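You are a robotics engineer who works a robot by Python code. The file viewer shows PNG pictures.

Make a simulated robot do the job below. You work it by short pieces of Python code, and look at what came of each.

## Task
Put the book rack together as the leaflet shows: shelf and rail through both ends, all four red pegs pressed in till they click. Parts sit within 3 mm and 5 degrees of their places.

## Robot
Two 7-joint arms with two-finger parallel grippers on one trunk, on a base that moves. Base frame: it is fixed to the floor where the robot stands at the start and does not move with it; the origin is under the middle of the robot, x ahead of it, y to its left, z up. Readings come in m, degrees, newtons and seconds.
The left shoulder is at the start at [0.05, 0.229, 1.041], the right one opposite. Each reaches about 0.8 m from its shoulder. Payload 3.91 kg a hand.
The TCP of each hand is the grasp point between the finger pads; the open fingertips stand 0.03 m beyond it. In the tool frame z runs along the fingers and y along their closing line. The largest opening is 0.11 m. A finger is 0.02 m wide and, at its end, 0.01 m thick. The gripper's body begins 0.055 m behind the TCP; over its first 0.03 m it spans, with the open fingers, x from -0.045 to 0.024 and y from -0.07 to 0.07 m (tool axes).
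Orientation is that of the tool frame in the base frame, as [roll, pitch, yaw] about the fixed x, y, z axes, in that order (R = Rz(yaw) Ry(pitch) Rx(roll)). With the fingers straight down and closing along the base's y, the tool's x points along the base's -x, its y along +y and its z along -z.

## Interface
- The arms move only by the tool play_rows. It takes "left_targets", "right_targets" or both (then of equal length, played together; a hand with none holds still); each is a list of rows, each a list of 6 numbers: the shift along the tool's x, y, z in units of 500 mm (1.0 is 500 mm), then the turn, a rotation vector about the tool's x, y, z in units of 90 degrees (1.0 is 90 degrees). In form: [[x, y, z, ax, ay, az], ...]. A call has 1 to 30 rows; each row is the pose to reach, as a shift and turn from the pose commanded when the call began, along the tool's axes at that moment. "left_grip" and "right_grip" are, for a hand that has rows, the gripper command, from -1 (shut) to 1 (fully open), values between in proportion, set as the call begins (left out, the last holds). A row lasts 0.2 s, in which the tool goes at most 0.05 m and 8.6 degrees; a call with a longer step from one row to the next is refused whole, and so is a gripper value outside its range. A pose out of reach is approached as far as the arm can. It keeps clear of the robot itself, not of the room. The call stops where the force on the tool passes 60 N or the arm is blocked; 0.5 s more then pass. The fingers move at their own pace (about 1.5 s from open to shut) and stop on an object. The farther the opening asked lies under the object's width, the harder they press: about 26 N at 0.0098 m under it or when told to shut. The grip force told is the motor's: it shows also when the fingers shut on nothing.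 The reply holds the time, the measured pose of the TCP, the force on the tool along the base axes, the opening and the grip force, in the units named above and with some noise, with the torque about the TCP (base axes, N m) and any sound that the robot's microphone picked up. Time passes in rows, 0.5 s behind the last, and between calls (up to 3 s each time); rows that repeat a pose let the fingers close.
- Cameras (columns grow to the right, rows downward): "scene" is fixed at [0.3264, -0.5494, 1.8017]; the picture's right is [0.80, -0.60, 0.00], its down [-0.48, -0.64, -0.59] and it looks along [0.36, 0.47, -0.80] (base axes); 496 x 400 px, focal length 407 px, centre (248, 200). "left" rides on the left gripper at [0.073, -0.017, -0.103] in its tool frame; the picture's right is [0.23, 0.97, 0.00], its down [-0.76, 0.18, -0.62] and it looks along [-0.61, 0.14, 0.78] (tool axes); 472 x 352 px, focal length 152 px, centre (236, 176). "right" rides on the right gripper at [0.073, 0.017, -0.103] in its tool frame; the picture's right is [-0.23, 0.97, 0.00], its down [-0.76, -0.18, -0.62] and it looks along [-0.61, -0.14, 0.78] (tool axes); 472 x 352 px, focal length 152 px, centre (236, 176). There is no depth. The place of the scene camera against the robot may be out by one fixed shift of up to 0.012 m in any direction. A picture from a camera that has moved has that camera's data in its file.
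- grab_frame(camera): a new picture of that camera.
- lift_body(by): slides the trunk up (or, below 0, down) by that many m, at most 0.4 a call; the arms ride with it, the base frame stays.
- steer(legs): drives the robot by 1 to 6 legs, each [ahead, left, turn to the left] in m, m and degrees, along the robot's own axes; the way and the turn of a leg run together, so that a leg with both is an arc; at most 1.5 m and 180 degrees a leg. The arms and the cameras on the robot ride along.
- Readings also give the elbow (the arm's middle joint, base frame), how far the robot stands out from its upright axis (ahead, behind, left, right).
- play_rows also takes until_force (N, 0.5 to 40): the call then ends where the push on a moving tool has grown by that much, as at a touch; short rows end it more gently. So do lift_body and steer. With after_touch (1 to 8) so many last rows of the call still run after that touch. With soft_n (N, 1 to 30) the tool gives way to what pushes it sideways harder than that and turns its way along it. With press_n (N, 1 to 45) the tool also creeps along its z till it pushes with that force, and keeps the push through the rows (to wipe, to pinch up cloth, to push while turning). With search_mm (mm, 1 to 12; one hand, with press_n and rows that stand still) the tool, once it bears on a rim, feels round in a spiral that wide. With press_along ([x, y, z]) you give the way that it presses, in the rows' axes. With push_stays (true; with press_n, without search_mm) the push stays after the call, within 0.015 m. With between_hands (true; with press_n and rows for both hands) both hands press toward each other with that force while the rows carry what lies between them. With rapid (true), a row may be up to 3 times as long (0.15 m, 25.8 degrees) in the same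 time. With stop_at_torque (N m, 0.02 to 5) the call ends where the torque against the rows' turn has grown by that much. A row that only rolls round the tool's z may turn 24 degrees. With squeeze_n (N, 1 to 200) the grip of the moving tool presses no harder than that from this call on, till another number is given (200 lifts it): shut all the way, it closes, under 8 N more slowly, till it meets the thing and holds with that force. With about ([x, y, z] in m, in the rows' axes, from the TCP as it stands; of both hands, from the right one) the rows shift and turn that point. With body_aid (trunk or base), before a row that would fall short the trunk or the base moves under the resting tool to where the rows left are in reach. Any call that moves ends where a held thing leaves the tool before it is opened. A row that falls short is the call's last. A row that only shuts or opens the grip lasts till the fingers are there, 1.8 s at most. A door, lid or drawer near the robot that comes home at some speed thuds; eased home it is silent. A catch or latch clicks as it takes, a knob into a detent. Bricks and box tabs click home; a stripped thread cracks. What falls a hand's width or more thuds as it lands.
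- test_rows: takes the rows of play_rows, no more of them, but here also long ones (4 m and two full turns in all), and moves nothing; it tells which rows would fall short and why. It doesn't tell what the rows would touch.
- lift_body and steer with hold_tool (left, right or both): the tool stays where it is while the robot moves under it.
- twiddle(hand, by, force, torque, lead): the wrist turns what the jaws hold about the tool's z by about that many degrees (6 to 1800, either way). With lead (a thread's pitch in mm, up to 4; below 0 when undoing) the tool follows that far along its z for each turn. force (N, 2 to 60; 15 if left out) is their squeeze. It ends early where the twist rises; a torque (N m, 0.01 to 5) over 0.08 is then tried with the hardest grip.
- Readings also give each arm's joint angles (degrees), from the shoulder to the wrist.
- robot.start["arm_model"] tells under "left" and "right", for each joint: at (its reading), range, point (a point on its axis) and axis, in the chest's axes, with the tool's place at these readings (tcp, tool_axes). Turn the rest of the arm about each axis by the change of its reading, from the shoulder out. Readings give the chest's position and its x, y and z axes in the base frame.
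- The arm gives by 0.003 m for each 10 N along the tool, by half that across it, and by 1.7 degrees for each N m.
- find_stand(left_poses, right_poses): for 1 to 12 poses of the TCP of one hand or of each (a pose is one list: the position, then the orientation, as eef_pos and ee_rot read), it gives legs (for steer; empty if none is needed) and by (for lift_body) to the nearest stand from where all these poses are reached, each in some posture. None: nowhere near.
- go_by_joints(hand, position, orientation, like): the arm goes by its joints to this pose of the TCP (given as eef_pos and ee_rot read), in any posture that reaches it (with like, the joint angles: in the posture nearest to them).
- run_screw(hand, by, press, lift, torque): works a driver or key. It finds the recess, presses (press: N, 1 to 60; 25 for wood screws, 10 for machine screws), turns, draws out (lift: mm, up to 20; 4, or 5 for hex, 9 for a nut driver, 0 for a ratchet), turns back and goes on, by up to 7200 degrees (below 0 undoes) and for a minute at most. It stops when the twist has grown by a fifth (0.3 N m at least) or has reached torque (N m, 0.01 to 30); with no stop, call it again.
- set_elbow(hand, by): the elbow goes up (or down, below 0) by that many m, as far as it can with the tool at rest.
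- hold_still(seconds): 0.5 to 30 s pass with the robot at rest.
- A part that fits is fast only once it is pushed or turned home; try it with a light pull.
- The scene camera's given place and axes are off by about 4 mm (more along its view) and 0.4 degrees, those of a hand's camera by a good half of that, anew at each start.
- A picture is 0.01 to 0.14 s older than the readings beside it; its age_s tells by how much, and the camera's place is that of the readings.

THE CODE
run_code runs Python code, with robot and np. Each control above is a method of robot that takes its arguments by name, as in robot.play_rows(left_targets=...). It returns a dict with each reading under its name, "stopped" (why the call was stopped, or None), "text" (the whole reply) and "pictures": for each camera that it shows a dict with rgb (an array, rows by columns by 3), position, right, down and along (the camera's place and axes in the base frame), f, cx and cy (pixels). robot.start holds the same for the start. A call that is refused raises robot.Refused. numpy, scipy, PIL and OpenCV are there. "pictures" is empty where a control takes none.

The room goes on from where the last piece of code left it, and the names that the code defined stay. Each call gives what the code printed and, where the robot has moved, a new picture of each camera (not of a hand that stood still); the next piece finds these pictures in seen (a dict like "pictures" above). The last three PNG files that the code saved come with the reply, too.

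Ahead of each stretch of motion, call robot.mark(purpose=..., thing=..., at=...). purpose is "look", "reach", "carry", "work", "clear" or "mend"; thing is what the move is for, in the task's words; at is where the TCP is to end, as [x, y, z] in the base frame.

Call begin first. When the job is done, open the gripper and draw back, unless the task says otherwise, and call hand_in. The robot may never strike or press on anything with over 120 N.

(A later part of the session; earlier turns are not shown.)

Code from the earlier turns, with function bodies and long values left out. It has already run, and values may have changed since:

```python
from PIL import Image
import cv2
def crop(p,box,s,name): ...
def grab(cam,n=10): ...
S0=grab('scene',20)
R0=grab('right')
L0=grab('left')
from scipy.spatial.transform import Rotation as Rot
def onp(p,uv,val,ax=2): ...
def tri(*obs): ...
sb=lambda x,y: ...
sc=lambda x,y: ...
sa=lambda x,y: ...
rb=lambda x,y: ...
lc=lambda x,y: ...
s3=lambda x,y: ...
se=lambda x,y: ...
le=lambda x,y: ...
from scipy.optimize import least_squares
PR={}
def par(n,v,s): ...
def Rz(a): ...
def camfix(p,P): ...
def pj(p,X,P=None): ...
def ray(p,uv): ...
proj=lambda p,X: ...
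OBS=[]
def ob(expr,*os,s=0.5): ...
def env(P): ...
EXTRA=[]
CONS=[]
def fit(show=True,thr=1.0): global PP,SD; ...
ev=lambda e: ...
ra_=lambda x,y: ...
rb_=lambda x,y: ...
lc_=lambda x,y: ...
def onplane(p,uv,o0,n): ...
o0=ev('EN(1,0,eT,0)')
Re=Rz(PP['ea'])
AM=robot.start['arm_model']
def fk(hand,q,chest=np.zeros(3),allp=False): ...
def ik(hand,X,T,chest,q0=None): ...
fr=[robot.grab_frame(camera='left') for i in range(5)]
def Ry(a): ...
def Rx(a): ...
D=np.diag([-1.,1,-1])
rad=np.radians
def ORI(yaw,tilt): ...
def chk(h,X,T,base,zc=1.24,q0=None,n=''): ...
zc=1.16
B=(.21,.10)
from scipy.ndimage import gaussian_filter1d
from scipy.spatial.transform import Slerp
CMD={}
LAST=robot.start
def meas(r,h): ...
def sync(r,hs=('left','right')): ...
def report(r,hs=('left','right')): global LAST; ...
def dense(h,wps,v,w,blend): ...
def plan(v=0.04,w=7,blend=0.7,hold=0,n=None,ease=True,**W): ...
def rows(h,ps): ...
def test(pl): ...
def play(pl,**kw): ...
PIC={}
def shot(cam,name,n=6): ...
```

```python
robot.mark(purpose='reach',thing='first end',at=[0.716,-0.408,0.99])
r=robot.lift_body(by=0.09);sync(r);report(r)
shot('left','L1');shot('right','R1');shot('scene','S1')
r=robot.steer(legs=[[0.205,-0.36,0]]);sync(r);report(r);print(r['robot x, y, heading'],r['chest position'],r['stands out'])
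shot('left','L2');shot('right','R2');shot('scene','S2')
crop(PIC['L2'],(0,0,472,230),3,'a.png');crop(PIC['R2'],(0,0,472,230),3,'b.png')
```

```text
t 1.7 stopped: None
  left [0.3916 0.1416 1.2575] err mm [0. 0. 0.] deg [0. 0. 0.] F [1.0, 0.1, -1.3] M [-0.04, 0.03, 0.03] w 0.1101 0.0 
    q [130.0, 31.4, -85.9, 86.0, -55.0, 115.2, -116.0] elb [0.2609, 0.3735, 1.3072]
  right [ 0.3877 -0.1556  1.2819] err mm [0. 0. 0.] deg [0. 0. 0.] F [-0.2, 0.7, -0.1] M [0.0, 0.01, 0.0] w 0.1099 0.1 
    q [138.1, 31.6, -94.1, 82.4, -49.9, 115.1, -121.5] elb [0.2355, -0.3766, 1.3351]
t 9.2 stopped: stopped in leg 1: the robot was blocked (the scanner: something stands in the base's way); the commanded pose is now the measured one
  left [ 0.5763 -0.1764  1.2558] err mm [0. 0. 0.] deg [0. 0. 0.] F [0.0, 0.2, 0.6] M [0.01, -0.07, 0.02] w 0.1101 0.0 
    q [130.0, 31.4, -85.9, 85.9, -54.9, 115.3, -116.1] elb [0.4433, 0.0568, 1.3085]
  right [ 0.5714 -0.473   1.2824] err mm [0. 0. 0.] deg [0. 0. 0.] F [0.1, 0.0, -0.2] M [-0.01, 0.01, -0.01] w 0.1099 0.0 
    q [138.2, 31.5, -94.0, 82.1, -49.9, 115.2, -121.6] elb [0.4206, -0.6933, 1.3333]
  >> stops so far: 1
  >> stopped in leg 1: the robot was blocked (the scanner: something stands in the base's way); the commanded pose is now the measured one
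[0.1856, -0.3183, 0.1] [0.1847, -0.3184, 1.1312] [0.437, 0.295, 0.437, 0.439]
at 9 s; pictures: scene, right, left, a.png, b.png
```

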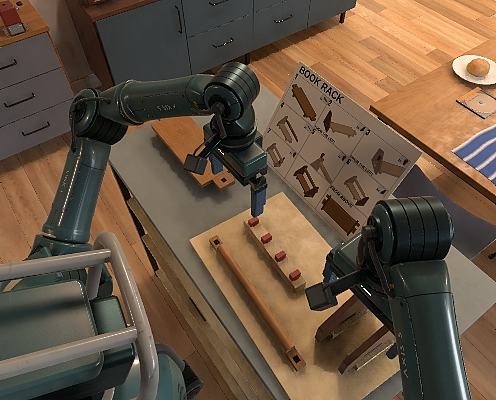

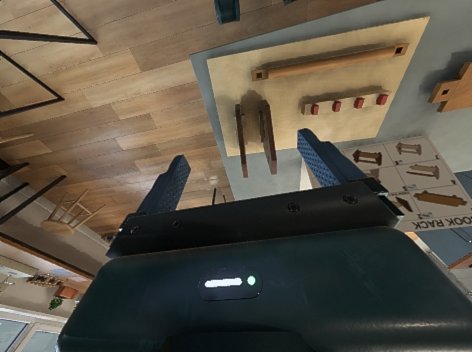

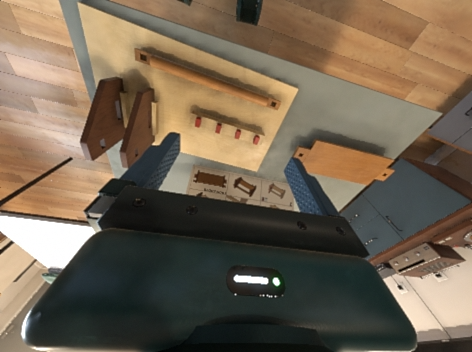

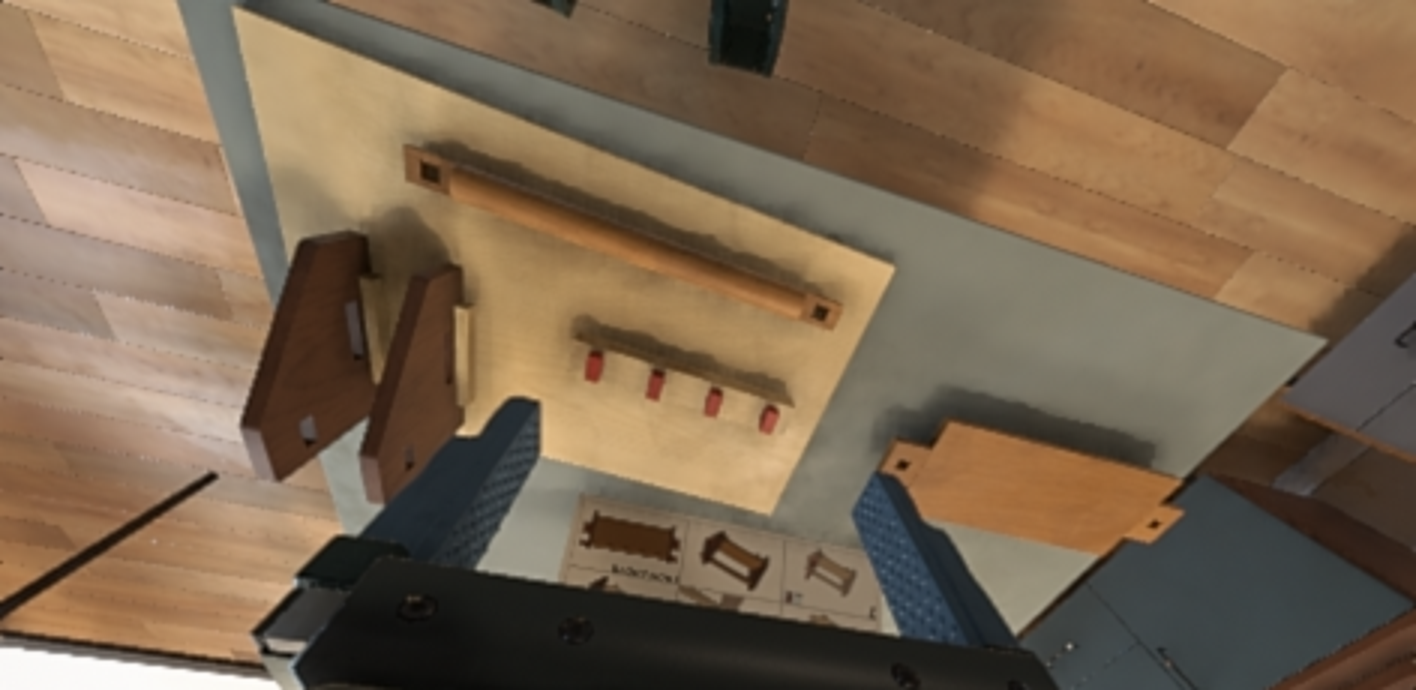

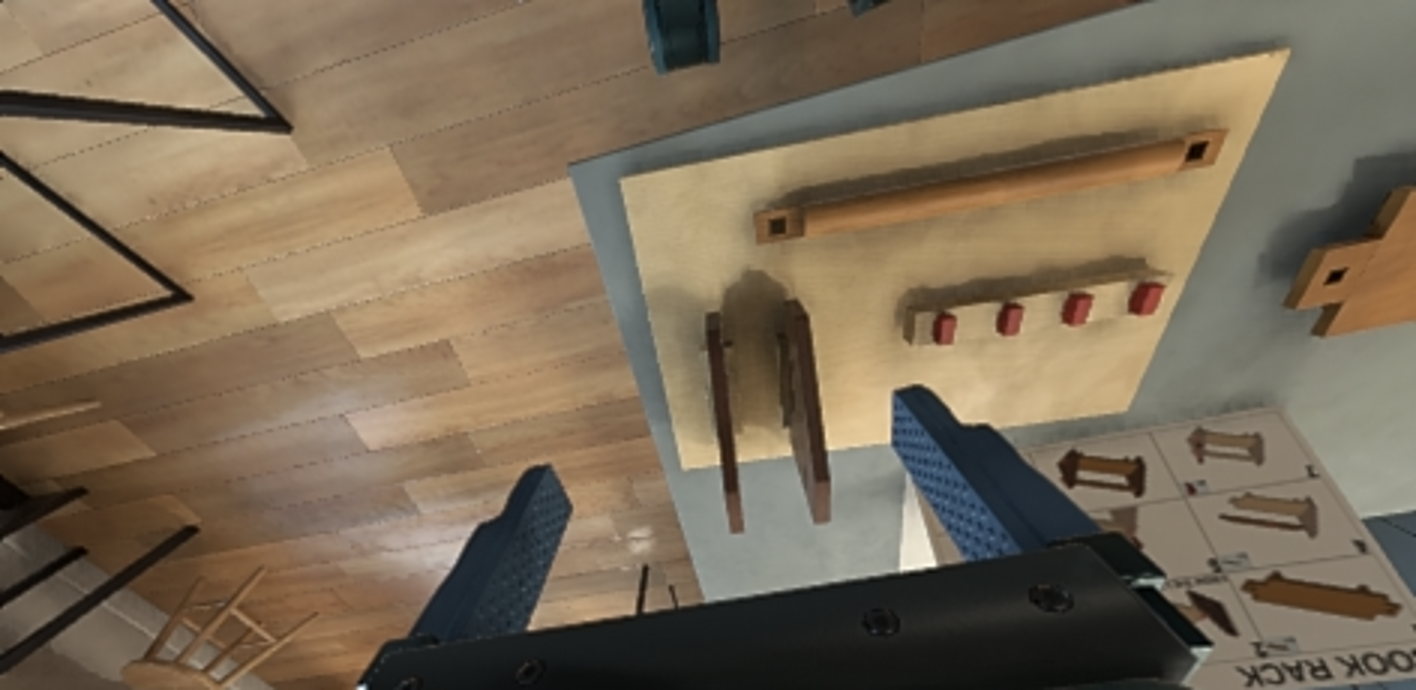

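```python
def camfix(p,P):
    c=p['cam']
    if 'M0' not in p:
        u,_,vt=np.linalg.svd(np.stack([p['right'],p['down'],p['along']],1));p['M0']=u@vt
    M=p['M0'];i=p.get('id','');key=('cf',id(p))
    if key in P: return P[key]
    pos=p['position']+M@np.array([P[c+'t0'],P[c+'t1'],P[c+'t2']])
    M=M@Rot.from_rotvec([P[c+'r0'],P[c+'r1'],P[c+'r2']]).as_matrix()
    if i+'_t0' in P:
        pos=pos+np.array([P[i+'_t0'],P[i+'_t1'],P[i+'_t2']]);M=Rot.from_rotvec([P[i+'_r0'],P[i+'_r1'],P[i+'_r2']]).as_matrix()@M
    o=pos,M,p['f']*(1+P[c+'f']),P[c+'k']
    if P.get('cache'): P[key]=o
    return o
def picpar(i,s=0.0006):
    for k in range(3): par(f'{i}_t{k}',0,s);par(f'{i}_r{k}',0,rad(0.08))
L0['id']='L0';R0['id']='R0';PIC['L0']=L0;PIC['R0']=R0;PIC['S0']=S0
for i in ('L0','R0','L2','R2'): picpar(i)
for c in 'SLR': par(c+'k',0,0.002);par(c+'f',0,0.002)
l2=lambda x,y:(PIC['L2'],(x/3,y/3));r2=lambda x,y:(PIC['R2'],(x/3,y/3))
for n,v in dict(c3x=.49,c3y=-.54,c4x=.83,c4y=-.03,c5x=.79,c5y=-.57).items(): par(n,v,1)
ob('V(c2x,c2y,zt+mt)',l2(895,267),r2(1290,49));ob('V(c3x,c3y,zt+mt)',l2(233,7),r2(620,179));ob('V(c4x,c4y,zt+mt)',l2(772,514),r2(1127,410),sb(515,58));ob('V(c5x,c5y,zt+mt)',r2(682,470),se(1222,968))
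ob('V(c1x,c1y,zt)',l2(1328,341))
ob('RA(0,sL+hO)',l2(820,313),r2(1197,151));ob('RA(0,-sL-hO)',l2(430,173),r2(778,226))
ob('SH(0,-sL-hO)',l2(903,465),r2(1336,276));ob('SH(0,sL+hO)',l2(1155,524));ob('SH(-sW,-sL)',l2(949,420),r2(1416,187));ob('SH(-sW,sL)',l2(1184,481));ob('SH(sW,-sL)',r2(1324,337))
ob('EN(1,eW,eT,eH)',l2(385,503),r2(831,522));ob('EN(1,eW,-eT,eH)',l2(367,500),r2(815,523));ob('EN(1,eX,eT,eH)',l2(377,459),r2(830,482));ob('EN(1,eX,-eT,eH)',l2(359,456),r2(811,484))
ob('EN(2,eW,eT,eH)',l2(277,482),r2(744,532));ob('EN(2,eW,-eT,eH)',l2(259,478),r2(730,533));ob('EN(2,eX,eT,eH)',l2(259,432),r2(739,493));ob('EN(2,eX,-eT,eH)',l2(240,428),r2(724,494))
ob('EN(1,-eW,eT,0)',l2(462,266));ob('EN(2,-eW,eT,0)',l2(366,235));ob('EN(1,-eW,eT,eH0)',l2(429,279));ob('EN(2,-eW,eT,eH0)',l2(319,243))
def fit(show=True,thr=1.0,free=None):
    global PP,SD
    names=[n for n in PR if free is None or n in free or n not in PP];v0=np.array([PR[n][0] for n in names]);s0=np.array([PR[n][1] for n in names])
    base=dict(PP)
    def res(x):
        P=dict(base);P.update(zip(names,v0+x*s0));E=env(P);P['cache']=True
        o=[x]+[(pj(p,eval(c,E),P)-uv)/s for e,c,p,uv,s in OBS]+[np.atleast_1d(eval(c,E))/s for c,s in CONS]
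        for e,c,p,uv,s in EOBS: o.append(eres(p,eval(c,E),uv,P)/s)
        return np.concatenate(o)
    x0=np.array([(PP[n]-PR[n][0])/PR[n][1] if n in PP else 0 for n in names])
    r=least_squares(res,x0,loss='soft_l1',f_scale=2,max_nfev=15,x_scale='jac')
    PP=dict(base);PP.update(zip(names,v0+r.x*s0));C=np.linalg.inv(r.jac.T@r.jac);SD.update(zip(names,np.sqrt(np.diag(C))*s0))
    if show: print('; '.join(f'{n}={PP[n]:.4f}±{SD[n]:.4f}' for n in names if (show is True and '_' not in n) or (show is not True and n in show)))
    E=env(PP);al=[]
    for e,c,p,uv,s in OBS:
        d=pj(p,eval(c,E))-uv;al.append(d)
        if np.linalg.norm(d)>thr: print('  res',p.get('id',''),e,d.round(1))
    a2=[]
    for e,c,p,uv,s in EOBS:
        d=eres(p,eval(c,E),uv,PP);a2+=list(d)
        if abs(d).max()>thr*0.7: print('  eres',p.get('id',''),e,d.round(1))
    print('rms',np.sqrt(np.mean(np.square(al))),np.sqrt(np.mean(np.square(a2))) if a2 else '')
EOBS=[]
def eres(p,AB,uv,P):
    a,b=pj(p,np.array(AB),P);t=(b-a)/np.linalg.norm(b-a);return (uv-a)@np.array([-t[1],t[0]])
fit()
crop(PIC['L2'],(70,40,190,175),10,'a.png');crop(PIC['L2'],(180,85,290,155),12,'b.png');crop(PIC['R2'],(290,30,420,125),11,'c.png')
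```

```text
St0=0.0012±0.0038; Sr0=0.0073±0.0031; St1=0.0011±0.0032; Sr1=-0.0090±0.0035; St2=0.0023±0.0030; Sr2=0.0016±0.0030; Sk=-0.0003±0.0020; Sf=0.0002±0.0019; Lt0=0.0014±0.0017; Lr0=0.0014±0.0032; Lt1=0.0000±0.0016; Lr1=0.0024±0.0022; Lt2=-0.0005±0.0017; Lr2=0.0035±0.0022; Lk=-0.0003±0.0015; Lf=-0.0001±0.0019; Rt0=-0.0011±0.0017; Rr0=-0.0040±0.0034; Rt1=0.0003±0.0017; Rr1=-0.0010±0.0029; Rt2=0.0008±0.0017; Rr2=0.0001±0.0022; Rk=0.0006±0.0015; Rf=0.0002±0.0019; zt=0.8786±0.0030; mt=0.0047±0.0018; sx=0.7076±0.0024; sy=0.2510±0.0023; sa=-0.0193±0.0029; sh=0.0426±0.0022; sL=0.1505±0.0007; sW=0.0599±0.0005; tW=0.0249±0.0004; tL=0.0412±0.0006; hO=0.0218±0.0006; sT=0.0124±0.0013; rx=0.5683±0.0021; ry=-0.2347±0.0019; ra=-0.0784±0.0030; rh=0.0144±0.0017; rW=0.0112±0.0005; rT=0.0120±0.0050; px=0.6785±0.0021; py=-0.1735±0.0020; pa=-0.0740±0.0084; pd=0.0600±0.0005; ph=0.0476±0.0016; pL=0.0140±0.0050; pW=0.0060±0.0050; e1x=0.7014±0.0022; e1y=-0.4067±0.0019; e2x=0.6952±0.0022; e2y=-0.4865±0.0020; ea=-0.0760±0.0048; eW=0.0802±0.0005; eT=0.0067±0.0002; eH=0.1641±0.0015; eH0=0.0638±0.0018; eX=0.0337±0.0006; m1z=0.0550±0.0200; m1w=0.0260±0.0100; m1h=0.0070±0.0050; m2x=0.0500±0.0300; m2z=0.1600±0.0500; m2w=0.0130±0.0050; m2h=0.0070±0.0050; c1x=0.4920±0.0026; c1y=0.4581±0.0038; c2x=0.5327±0.0022; c2y=-0.0068±0.0023; c3x=0.4915±0.0023; c3y=-0.5345±0.0023; c4x=0.8301±0.0029; c4y=-0.0299±0.0026; c5x=0.7891±0.0029; c5y=-0.5584±0.0025
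  res  SH(-tW,sL) [0.6 0.8]
  res L0 EN(1,-eW,eT,0) [ 0.2 -1.2]
  res R2 EN(1,eX,-eT,eH) [ 1.  -0.3]
rms 0.29861112052104877
at 9 s; pictures: a.png, b.png, c.png
```

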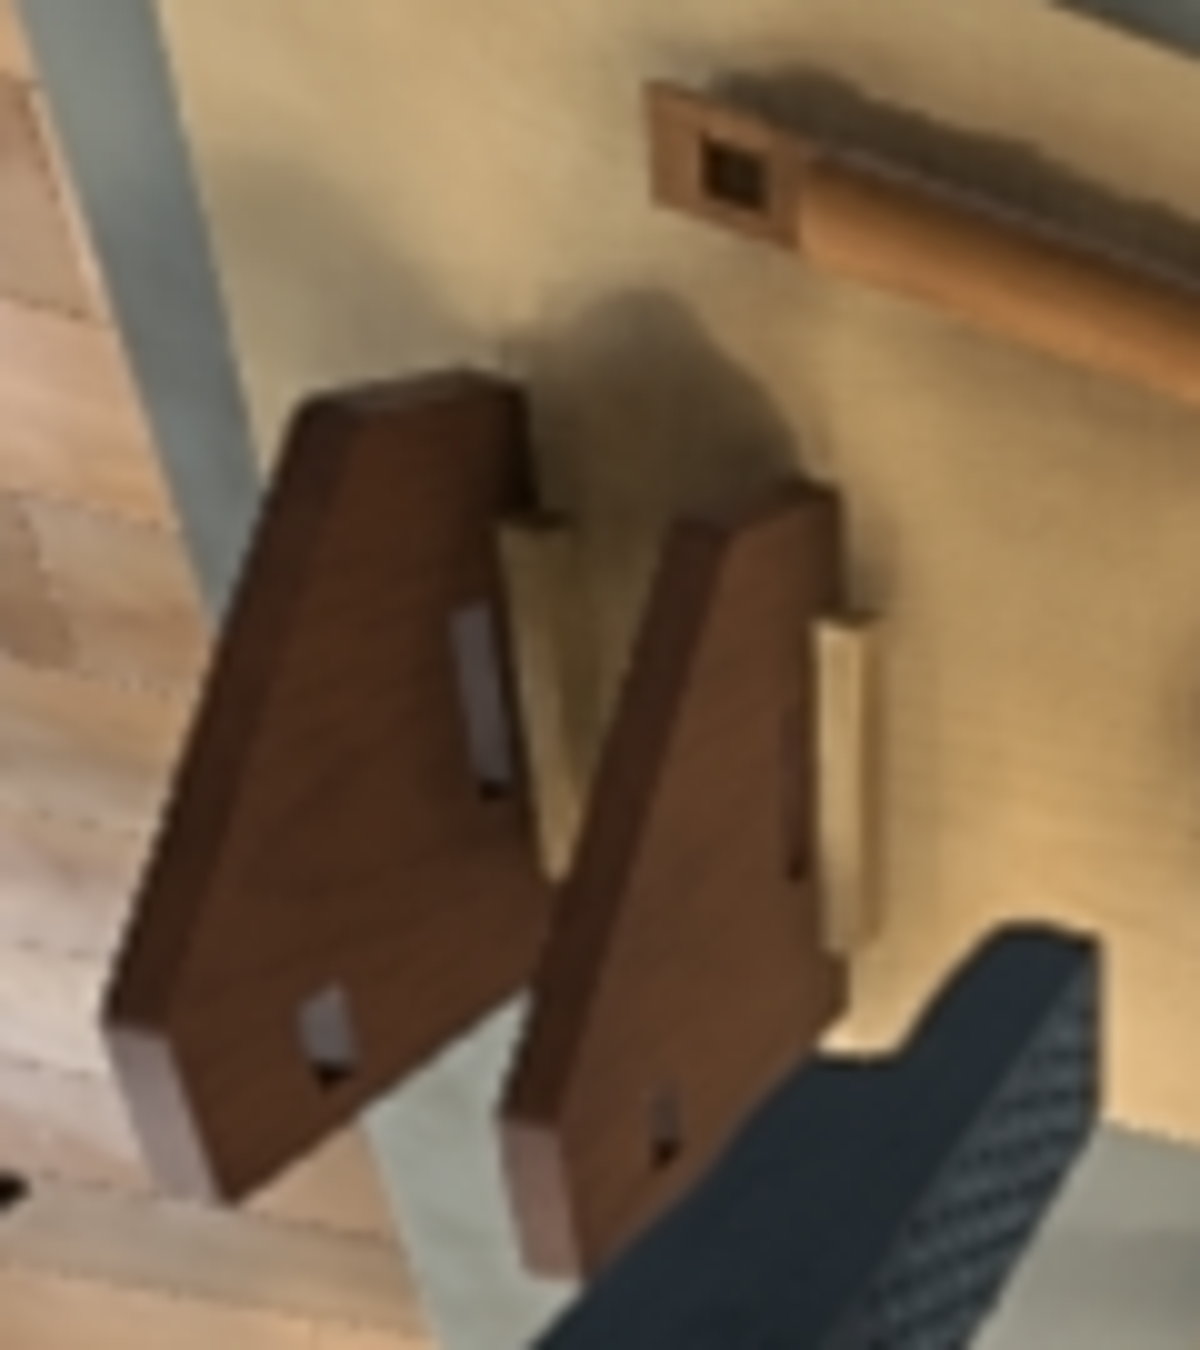

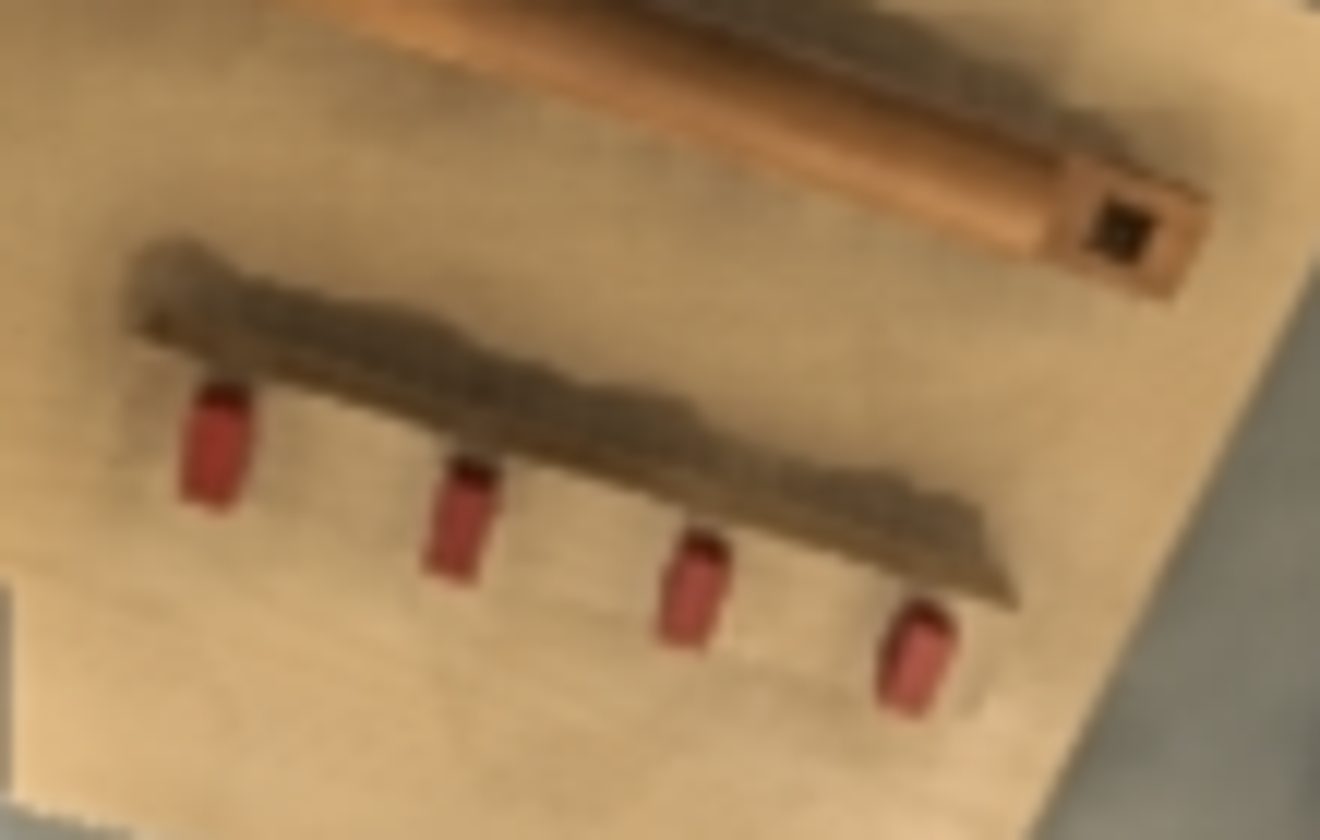

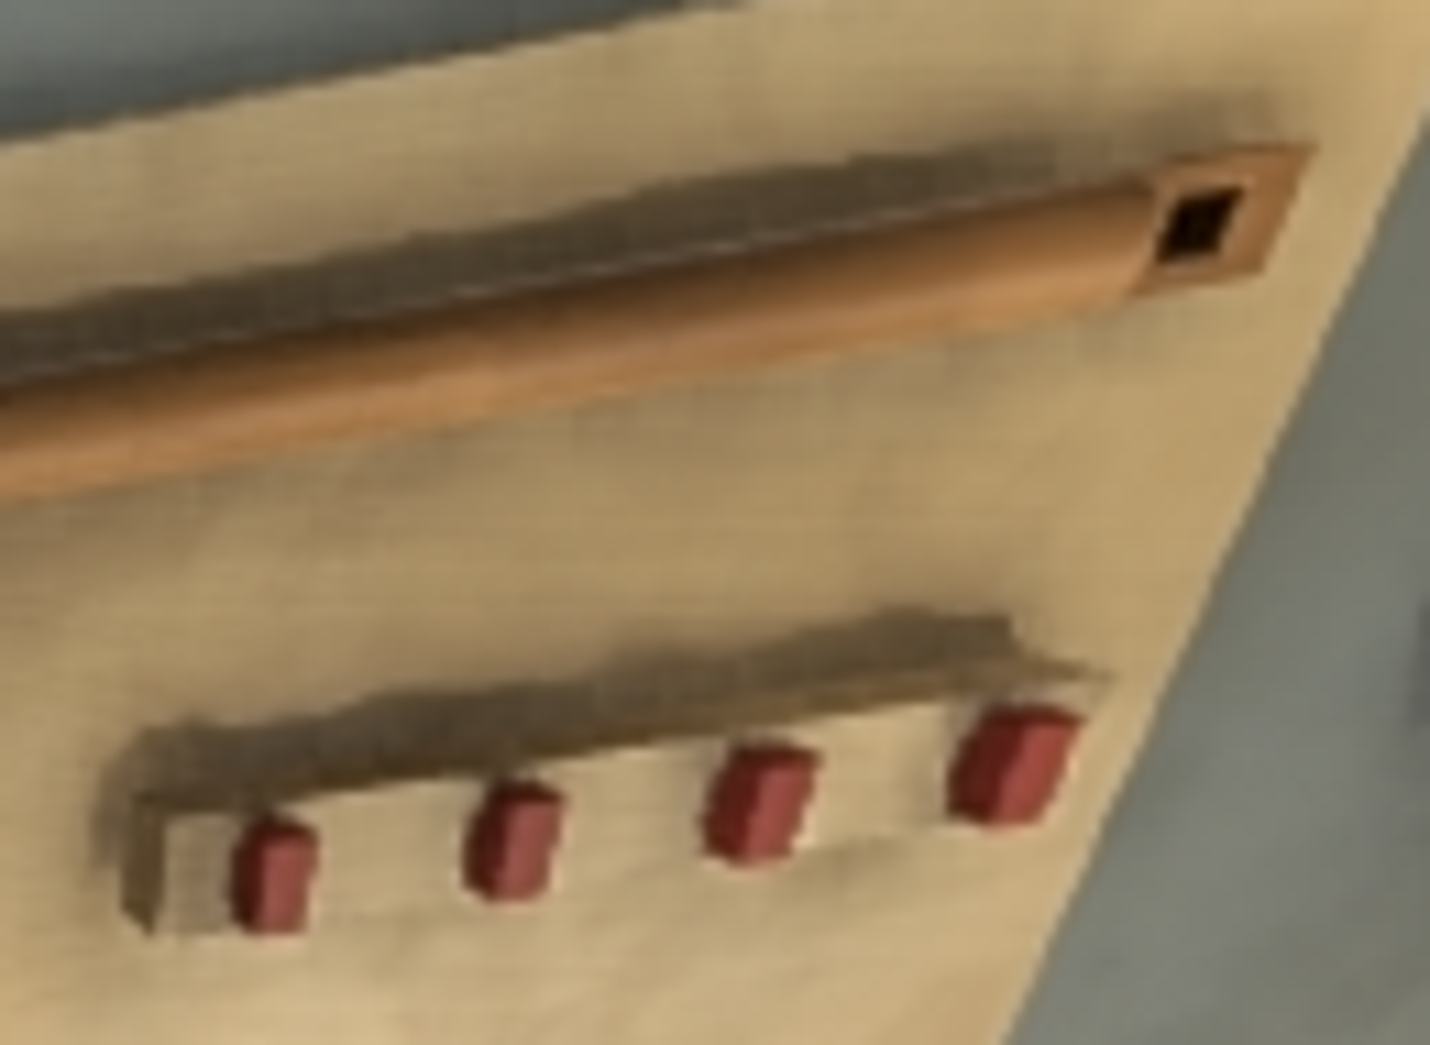

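```python
for i in ('L0','R0','S0'): PIC[i]['tools']={h:meas(robot.start,h) for h in ('left','right')}
par('fw',0.009,0.002);par('fz',0.03,0.001);par('fy',0.055,0.0007);par('m1x',0,0.01);par('pH',.016,.005)
def ex(E,P):
    def TL(i,h,x,y,z):
        X,T=PIC[i]['tools'][h];p=PIC[i];Y=X+T@np.array([x,y,z])
        if i+'_t0' in P and h[0].upper()==p['cam']:
            Y=p['position']+np.array([P[f'{i}_t{k}'] for k in range(3)])+Rot.from_rotvec([P[f'{i}_r{k}'] for k in range(3)]).apply(Y-p['position'])
        return Y
    E['TL']=TL
EXTRA.append(ex)
ob("TL('L0','left',fw,-fy,fz)",lc_(388,60));ob("TL('L0','left',-fw,-fy,fz)",lc_(390,185));ob("TL('L0','left',fw,fy,fz)",lc_(1163,223));ob("TL('L0','left',-fw,fy,fz)",lc_(1110,325))
ob("TL('R0','right',fw,-fy,fz)",ra_(186,296));ob("TL('R0','right',-fw,-fy,fz)",ra_(264,437));ob("TL('R0','right',fw,fy,fz)",ra_(1325,50));ob("TL('R0','right',-fw,fy,fz)",(R0,(892/3,447/3)))
la=lambda x,y:(PIC['L2'],(70+x/10,40+y/10));lb=lambda x,y:(PIC['L2'],(180+x/12,85+y/12));rc=lambda x,y:(PIC['R2'],(290+x/11,30+y/11))
ob('EN(1,m1x-m1w,eT,m1z+m1h)',le(193,462));ob('EN(1,m1x-m1w,eT,m1z-m1h)',le(262,428));ob('EN(1,m1x+m1w,eT,m1z-m1h)',le(375,585));ob('EN(1,m1x+m1w,eT,m1z+m1h)',le(310,622))
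ob('EN(1,m2x-m2w,eT,m2z-m2h)',le(48,900));ob('EN(1,m2x+m2w,eT,m2z-m2h)',le(108,975));ob('EN(1,m2x+m2w,eT,m2z+m2h)',le(20,1025))
ob('EN(2,m1x-m1w,eT,m1z+m1h)',la(448,615));ob('EN(2,m1x-m1w,eT,m1z-m1h)',la(486,598));ob('EN(2,m1x+m1w,eT,m1z-m1h)',la(514,783));ob('EN(2,m1x+m1w,eT,m1z+m1h)',la(481,805))
ob('EN(2,m2x-m2w,eT,m2z-m2h)',la(341,980));ob('EN(2,m2x-m2w,eT,m2z+m2h)',la(296,1007));ob('EN(2,m2x+m2w,eT,m2z-m2h)',la(360,1065));ob('EN(2,m2x+m2w,eT,m2z+m2h)',la(320,1094))
ob('EN(1,m2x,-eT,m2z)',se(778,338));ob('EN(1,m1x,-eT,m1z)',se(473,642),s=1)
ob('PG(4)',rc(291,882),lb(211,457));ob('PG(3)',rc(532,848),lb(461,529));ob('PG(2)',rc(781,809),lb(697,601));ob('PG(1)',rc(1039,769),lb(924,667))
ob('PG(1,-pL,pW)',rc(1084,708));ob('PG(1,pL,pW)',rc(1036,823));ob('PG(1,pL,-pW)',rc(992,829));ob('PG(1,-pL,-pW)',rc(1038,715));ob('PG(1,pL,-pW,-pH)',rc(942,808));ob('PG(1,-pL,-pW,-pH)',rc(985,704))
ob('PG(4,-pL,pW,-pH)',le(925,488));ob('PG(4,pL,pW,-pH)',le(972,560));ob('PG(4,pL,pW)',le(912,620));ob('PG(4,-pL,-pW)',le(817,528))
fit()
print('holder',tri(rc(168,818),sb(574,543)),tri(rc(160,940),sb(630,510)),tri(rc(1112,676),lb(1020,608)))
G1=ev('EN(1,0.012,0,0.118)');TG1=ORI(np.degrees(PP['ea']),35);print(G1)
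pl=plan(left=[(G1-TG1[:,2]*0.085,TG1)],right=[([0.56,-0.66,1.20],ORI(-45,-15))]);test(pl)
```

```text
St0=0.0020±0.0036; Sr0=0.0070±0.0030; St1=0.0030±0.0030; Sr1=-0.0091±0.0034; St2=0.0003±0.0027; Sr2=0.0012±0.0028; Sk=-0.0003±0.0020; Sf=0.0002±0.0019; Lt0=-0.0009±0.0004; Lr0=0.0019±0.0029; Lt1=-0.0010±0.0007; Lr1=0.0024±0.0019; Lt2=-0.0019±0.0013; Lr2=0.0032±0.0018; Lk=0.0001±0.0013; Lf=-0.0004±0.0019; Rt0=-0.0049±0.0005; Rr0=-0.0032±0.0028; Rt1=0.0005±0.0007; Rr1=0.0003±0.0025; Rt2=0.0014±0.0013; Rr2=-0.0007±0.0018; Rk=0.0006±0.0013; Rf=-0.0001±0.0019; zt=0.8784±0.0028; mt=0.0049±0.0019; sx=0.7062±0.0017; sy=0.2483±0.0014; sa=-0.0189±0.0027; sh=0.0427±0.0022; sL=0.1505±0.0006; sW=0.0598±0.0005; tW=0.0249±0.0004; tL=0.0412±0.0006; hO=0.0219±0.0006; sT=0.0124±0.0013; rx=0.5671±0.0014; ry=-0.2377±0.0009; ra=-0.0779±0.0028; rh=0.0146±0.0017; rW=0.0112±0.0005; rT=0.0120±0.0050; px=0.6771±0.0014; py=-0.1760±0.0009; pa=-0.0762±0.0048; pd=0.0600±0.0003; ph=0.0477±0.0014; pL=0.0129±0.0004; pW=0.0051±0.0005; e1x=0.7002±0.0015; e1y=-0.4096±0.0009; e2x=0.6939±0.0016; e2y=-0.4893±0.0011; ea=-0.0750±0.0044; eW=0.0801±0.0005; eT=0.0067±0.0002; eH=0.1646±0.0014; eH0=0.0643±0.0017; eX=0.0337±0.0006; m1z=0.0379±0.0012; m1w=0.0251±0.0005; m1h=0.0074±0.0005; m2x=0.0571±0.0008; m2z=0.1195±0.0013; m2w=0.0123±0.0006; m2h=0.0081±0.0005; c1x=0.4907±0.0020; c1y=0.4556±0.0031; c2x=0.5313±0.0015; c2y=-0.0098±0.0015; c3x=0.4906±0.0016; c3y=-0.5379±0.0015; c4x=0.8288±0.0024; c4y=-0.0326±0.0018; c5x=0.7881±0.0023; c5y=-0.5612±0.0016; fw=0.0095±0.0002; fz=0.0300±0.0009; fy=0.0549±0.0005; m1x=-0.0055±0.0007; pH=0.0183±0.0011
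  res  SH(-tW,sL) [0.7 0.8]
  res L0 EN(1,-eW,eT,0) [-0.  -1.1]
  res R2 EN(1,eX,-eT,eH) [ 1.1 -0.2]
  res L0 PG(4,pL,pW,-pH) [-0.3  1. ]
rms 0.28728215068780116 
holder (array([ 0.6612, -0.2808,  0.8865]), [array([-0., -0.]), array([ 0. , -0.1])]) (array([ 0.6782, -0.2961,  0.9276]), [array([-0. , -0.2]), array([ 0.2, -0.2])]) (array([ 0.6709, -0.061 ,  0.9124]), [array([ 0. , -0.4]), array([-0.1,  0.3])])
[ 0.7122 -0.4105  1.0013]
rows [9, 9] every row is in reach
at 9 s; pictures: scene
```

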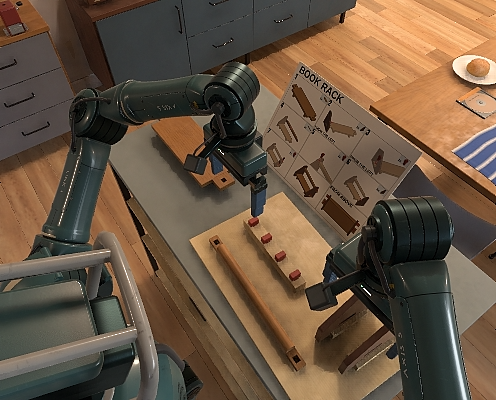

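```python
gv=lambda w:float(w/0.055-1)
robot.mark(purpose='reach',thing='first end',at=list(G1))
pl=plan(left=[(G1-TG1[:,2]*0.10+[0,0.015,0.005],TG1),(G1-TG1[:,2]*0.065,TG1)],right=[([0.60,-0.62,1.22],ORI(-50,-22)),([0.63,-0.64,1.15],ORI(-91,-45))],w=8)
t=test(pl)
if 'every row' in t['text']:
    r=play(pl,left_grip=gv(0.045),right_grip=gv(0.07))
    shot('left','L3');shot('right','R3');crop(PIC['L3'],(0,0,472,230),3,'a.png');crop(PIC['R3'],(0,0,472,230),3,'b.png');print(r['chest position'])
```

```text
rows [14, 14] every row is in reach
t 12.5 stopped: None
  left [ 0.6738 -0.4075  1.0554] err mm [-1.2  0.2  0.8] deg [ 0.2 -0.  -0. ] F [0.5, 0.2, 0.0] M [0.0, 0.02, -0.02] w 0.0442 0.0 
    q [119.8, -1.0, -107.2, 89.4, -95.3, 70.7, -91.7] elb [0.5089, -0.1108, 1.2801]
  right [ 0.6297 -0.6396  1.1525] err mm [-0.3  0.4  2.5] deg [0.  0.1 0.1] F [-0.6, -0.2, 0.2] M [-0.02, -0.01, 0.04] w 0.07 0.0 
    q [132.9, 67.4, -119.1, 83.9, -32.6, 88.9, -70.4] elb [0.3386, -0.8271, 1.2142]
  >> left joints allow a turn about the tool's z of: [80.0, -290.0]
  >> right joints allow a turn about the tool's z of: [250.0, -110.0]
  >> stops so far: 1
[0.1844, -0.3177, 1.1307]
at 12 s; pictures: scene, right, left, a.png, b.png
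```

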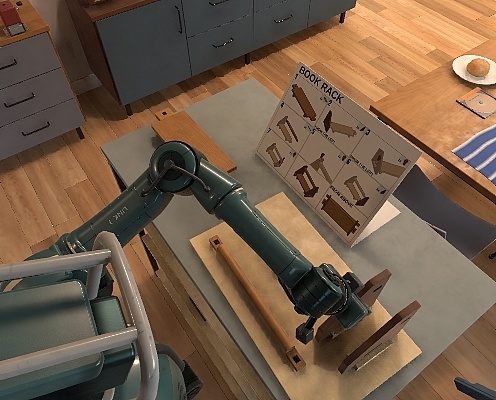

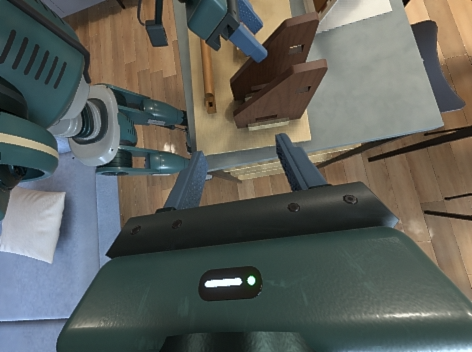

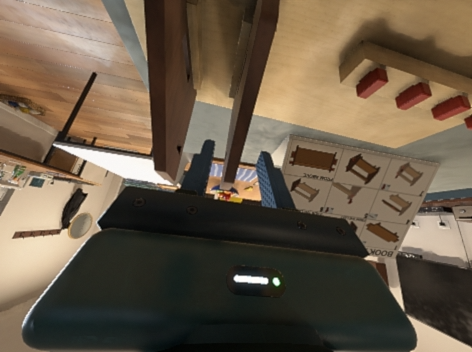

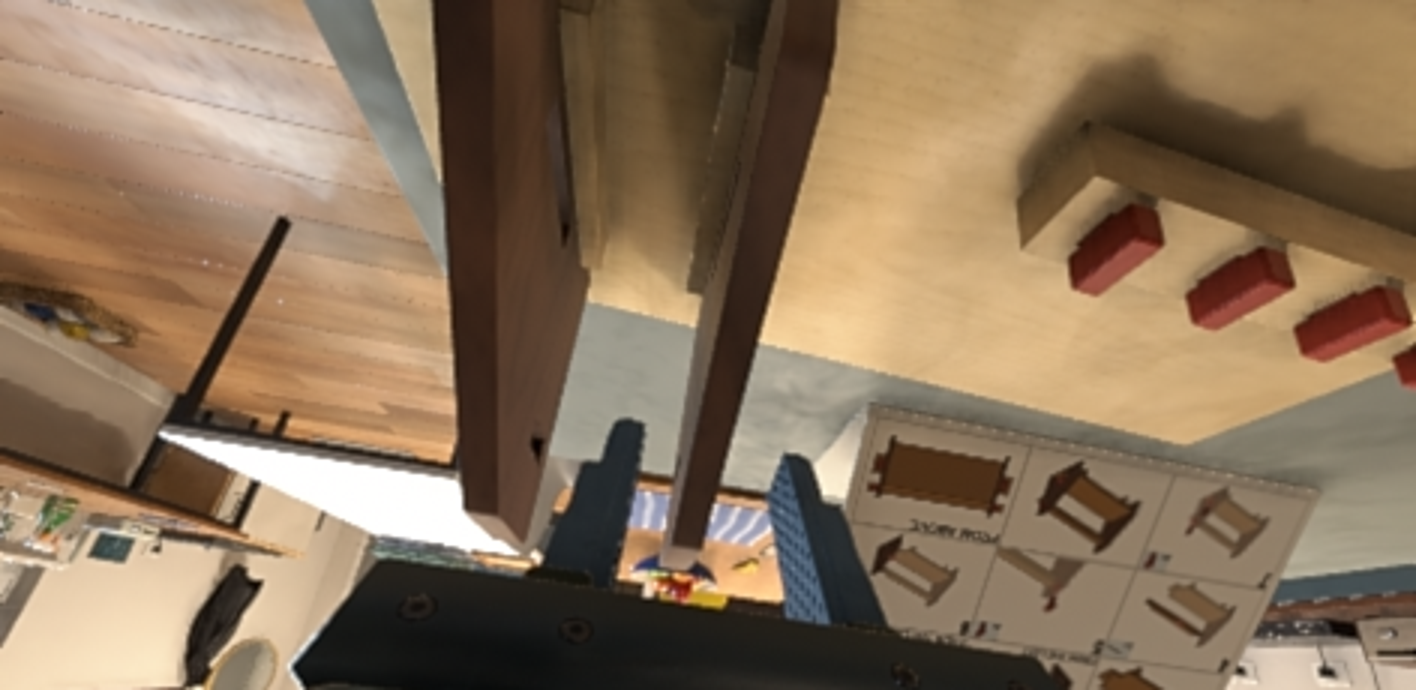

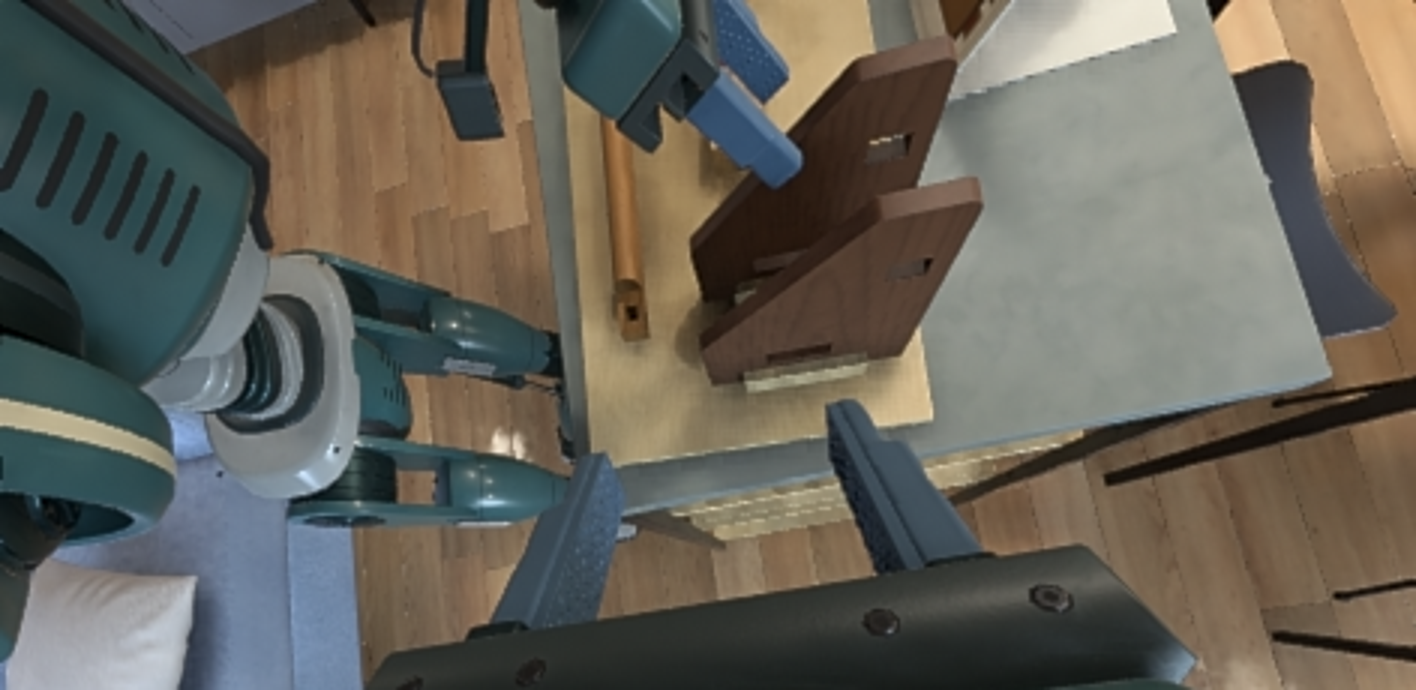

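```python
def loop(pts): return [f'({pts[i]},{pts[(i+1)%len(pts)]})' for i in range(len(pts))]
def end_edges(F,faces=('eT','-eT'),mort=True,cross=True):
    prof=[('-eW','0'),('eW','0'),('eW','eH'),('eX','eH'),('-eW','eH0')];o=[]
    for y in faces:
        o+=loop([f'{F}{x},{y},{z})' for x,z in prof])
        if mort:
            for m in '12': o+=loop([f'{F}m{m}x{a}m{m}w,{y},m{m}z{b}m{m}h)' for a,b in ('--','+-','++','-+')])
    if cross: o+=[f'({F}{x},eT,{z}),{F}{x},-eT,{z}))' for x,z in prof]
    return o
def box_edges(F,xs,ys,zs):
    c=[(xs[0],ys[0]),(xs[1],ys[0]),(xs[1],ys[1]),(xs[0],ys[1])]
    return sum([loop([f'{F}{x},{y},{z})' for x,y in c]) for z in zs],[])+([f'({F}{x},{y},{zs[0]}),{F}{x},{y},{zs[1]}))' for x,y in c] if len(zs)>1 else [])
def peg_edges(F): return box_edges(F,('-pL','pL'),('-pW','pW'),('0','-pH'))
def over(p,edges,box,s,name,gain=1.0,gamma=1.0,pts=None):
    im=Image.fromarray(p['rgb']).crop(box);im=np.array(im.resize((int(im.width*s),int(im.height*s)),Image.BICUBIC))
    im=np.ascontiguousarray(np.clip((im/255.)**gamma*255*gain,0,255).astype(np.uint8));E=env(PP)
    pos,M,f,k=camfix(p,PP)
    for e in edges:
        AB=np.array(eval(e,E) if isinstance(e,str) else e)
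        if ((AB-pos)@M[:,2]).min()<0.01: continue
        a,b=((pj(p,AB)-box[:2])*s-.5)*16
        if max(abs(a).max(),abs(b).max())<1e6: cv2.line(im,tuple(a.astype(int).tolist()),tuple(b.astype(int).tolist()),(0,255,255),1,cv2.LINE_AA,4)
    for e,c,q,uv,sg in EOBS:
        if q is p:
            for a in uv: cv2.circle(im,tuple((((a-box[:2])*s-.5)*16).astype(int).tolist()),32,(255,0,255),-1,cv2.LINE_AA,4)
    Image.fromarray(im).save(name)
from scipy.ndimage import map_coordinates
def edge(p,e,t0=0.15,t1=0.85,w=2.5,s=0.3,n=2,quiet=False):
    A,B=np.array(ev(e));a,b=pj(p,np.array([A+(B-A)*t0,A+(B-A)*t1]));L=np.linalg.norm(b-a);t=(b-a)/L;nr=np.array([-t[1],t[0]])
    if L<8: n=1
    im=p['rgb'].astype(float);out=[];info=[]
    for j in range(n):
        u=np.linspace(j/n,(j+1)/n,max(3,int(L/n*1.5)))*L;d=np.arange(-w-1,w+1.01,0.1)
        Q=a+u[:,None,None]*t+d[None,:,None]*nr
        if Q[...,0].min()<0.5 or Q[...,1].min()<0.5 or Q[...,0].max()>im.shape[1]-.5 or Q[...,1].max()>im.shape[0]-.5: continue
        pr=np.stack([map_coordinates(im[...,c],[Q[...,1]-.5,Q[...,0]-.5],order=3).mean(0) for c in range(3)],1)
        g=np.linalg.norm(gaussian_filter1d(pr,3,axis=0,order=1),axis=1)*10;g[abs(d)>w]=0;k=g.argmax()
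        if g[k]<4 or abs(d[k])>w-.15: info.append('x');continue
        out.append(a+u.mean()*t+d[k]*nr);info.append((round(d[k],1),int(g[k])))
    if out:
        EOBS[:]=[o for o in EOBS if not(o[0]==e and o[2] is p)]
        EOBS.append((e,compile(e,'e','eval'),p,np.array(out),s))
    if not quiet: print(p.get('id'),e,[(float(i[0]),i[1]) if i!='x' else i for i in info])
picpar('L3');picpar('R3')
over(PIC['L3'],end_edges('EN(1,',mort=False)+end_edges('EN(2,'),(130,0,300,200),6,'a.png',gamma=.7)
over(PIC['R3'],end_edges('EN(1,',('-eT',))+end_edges('EN(2,',('-eT',)),(195,0,340,140),9,'b.png',gamma=.7)
over(PIC['L3'],sum([peg_edges(f'PG({i},') for i in (2,3,4)],[]),(330,30,472,135),10,'c.png',gamma=.8)
```

```text
at 12 s; pictures: a.png, b.png, c.png
```

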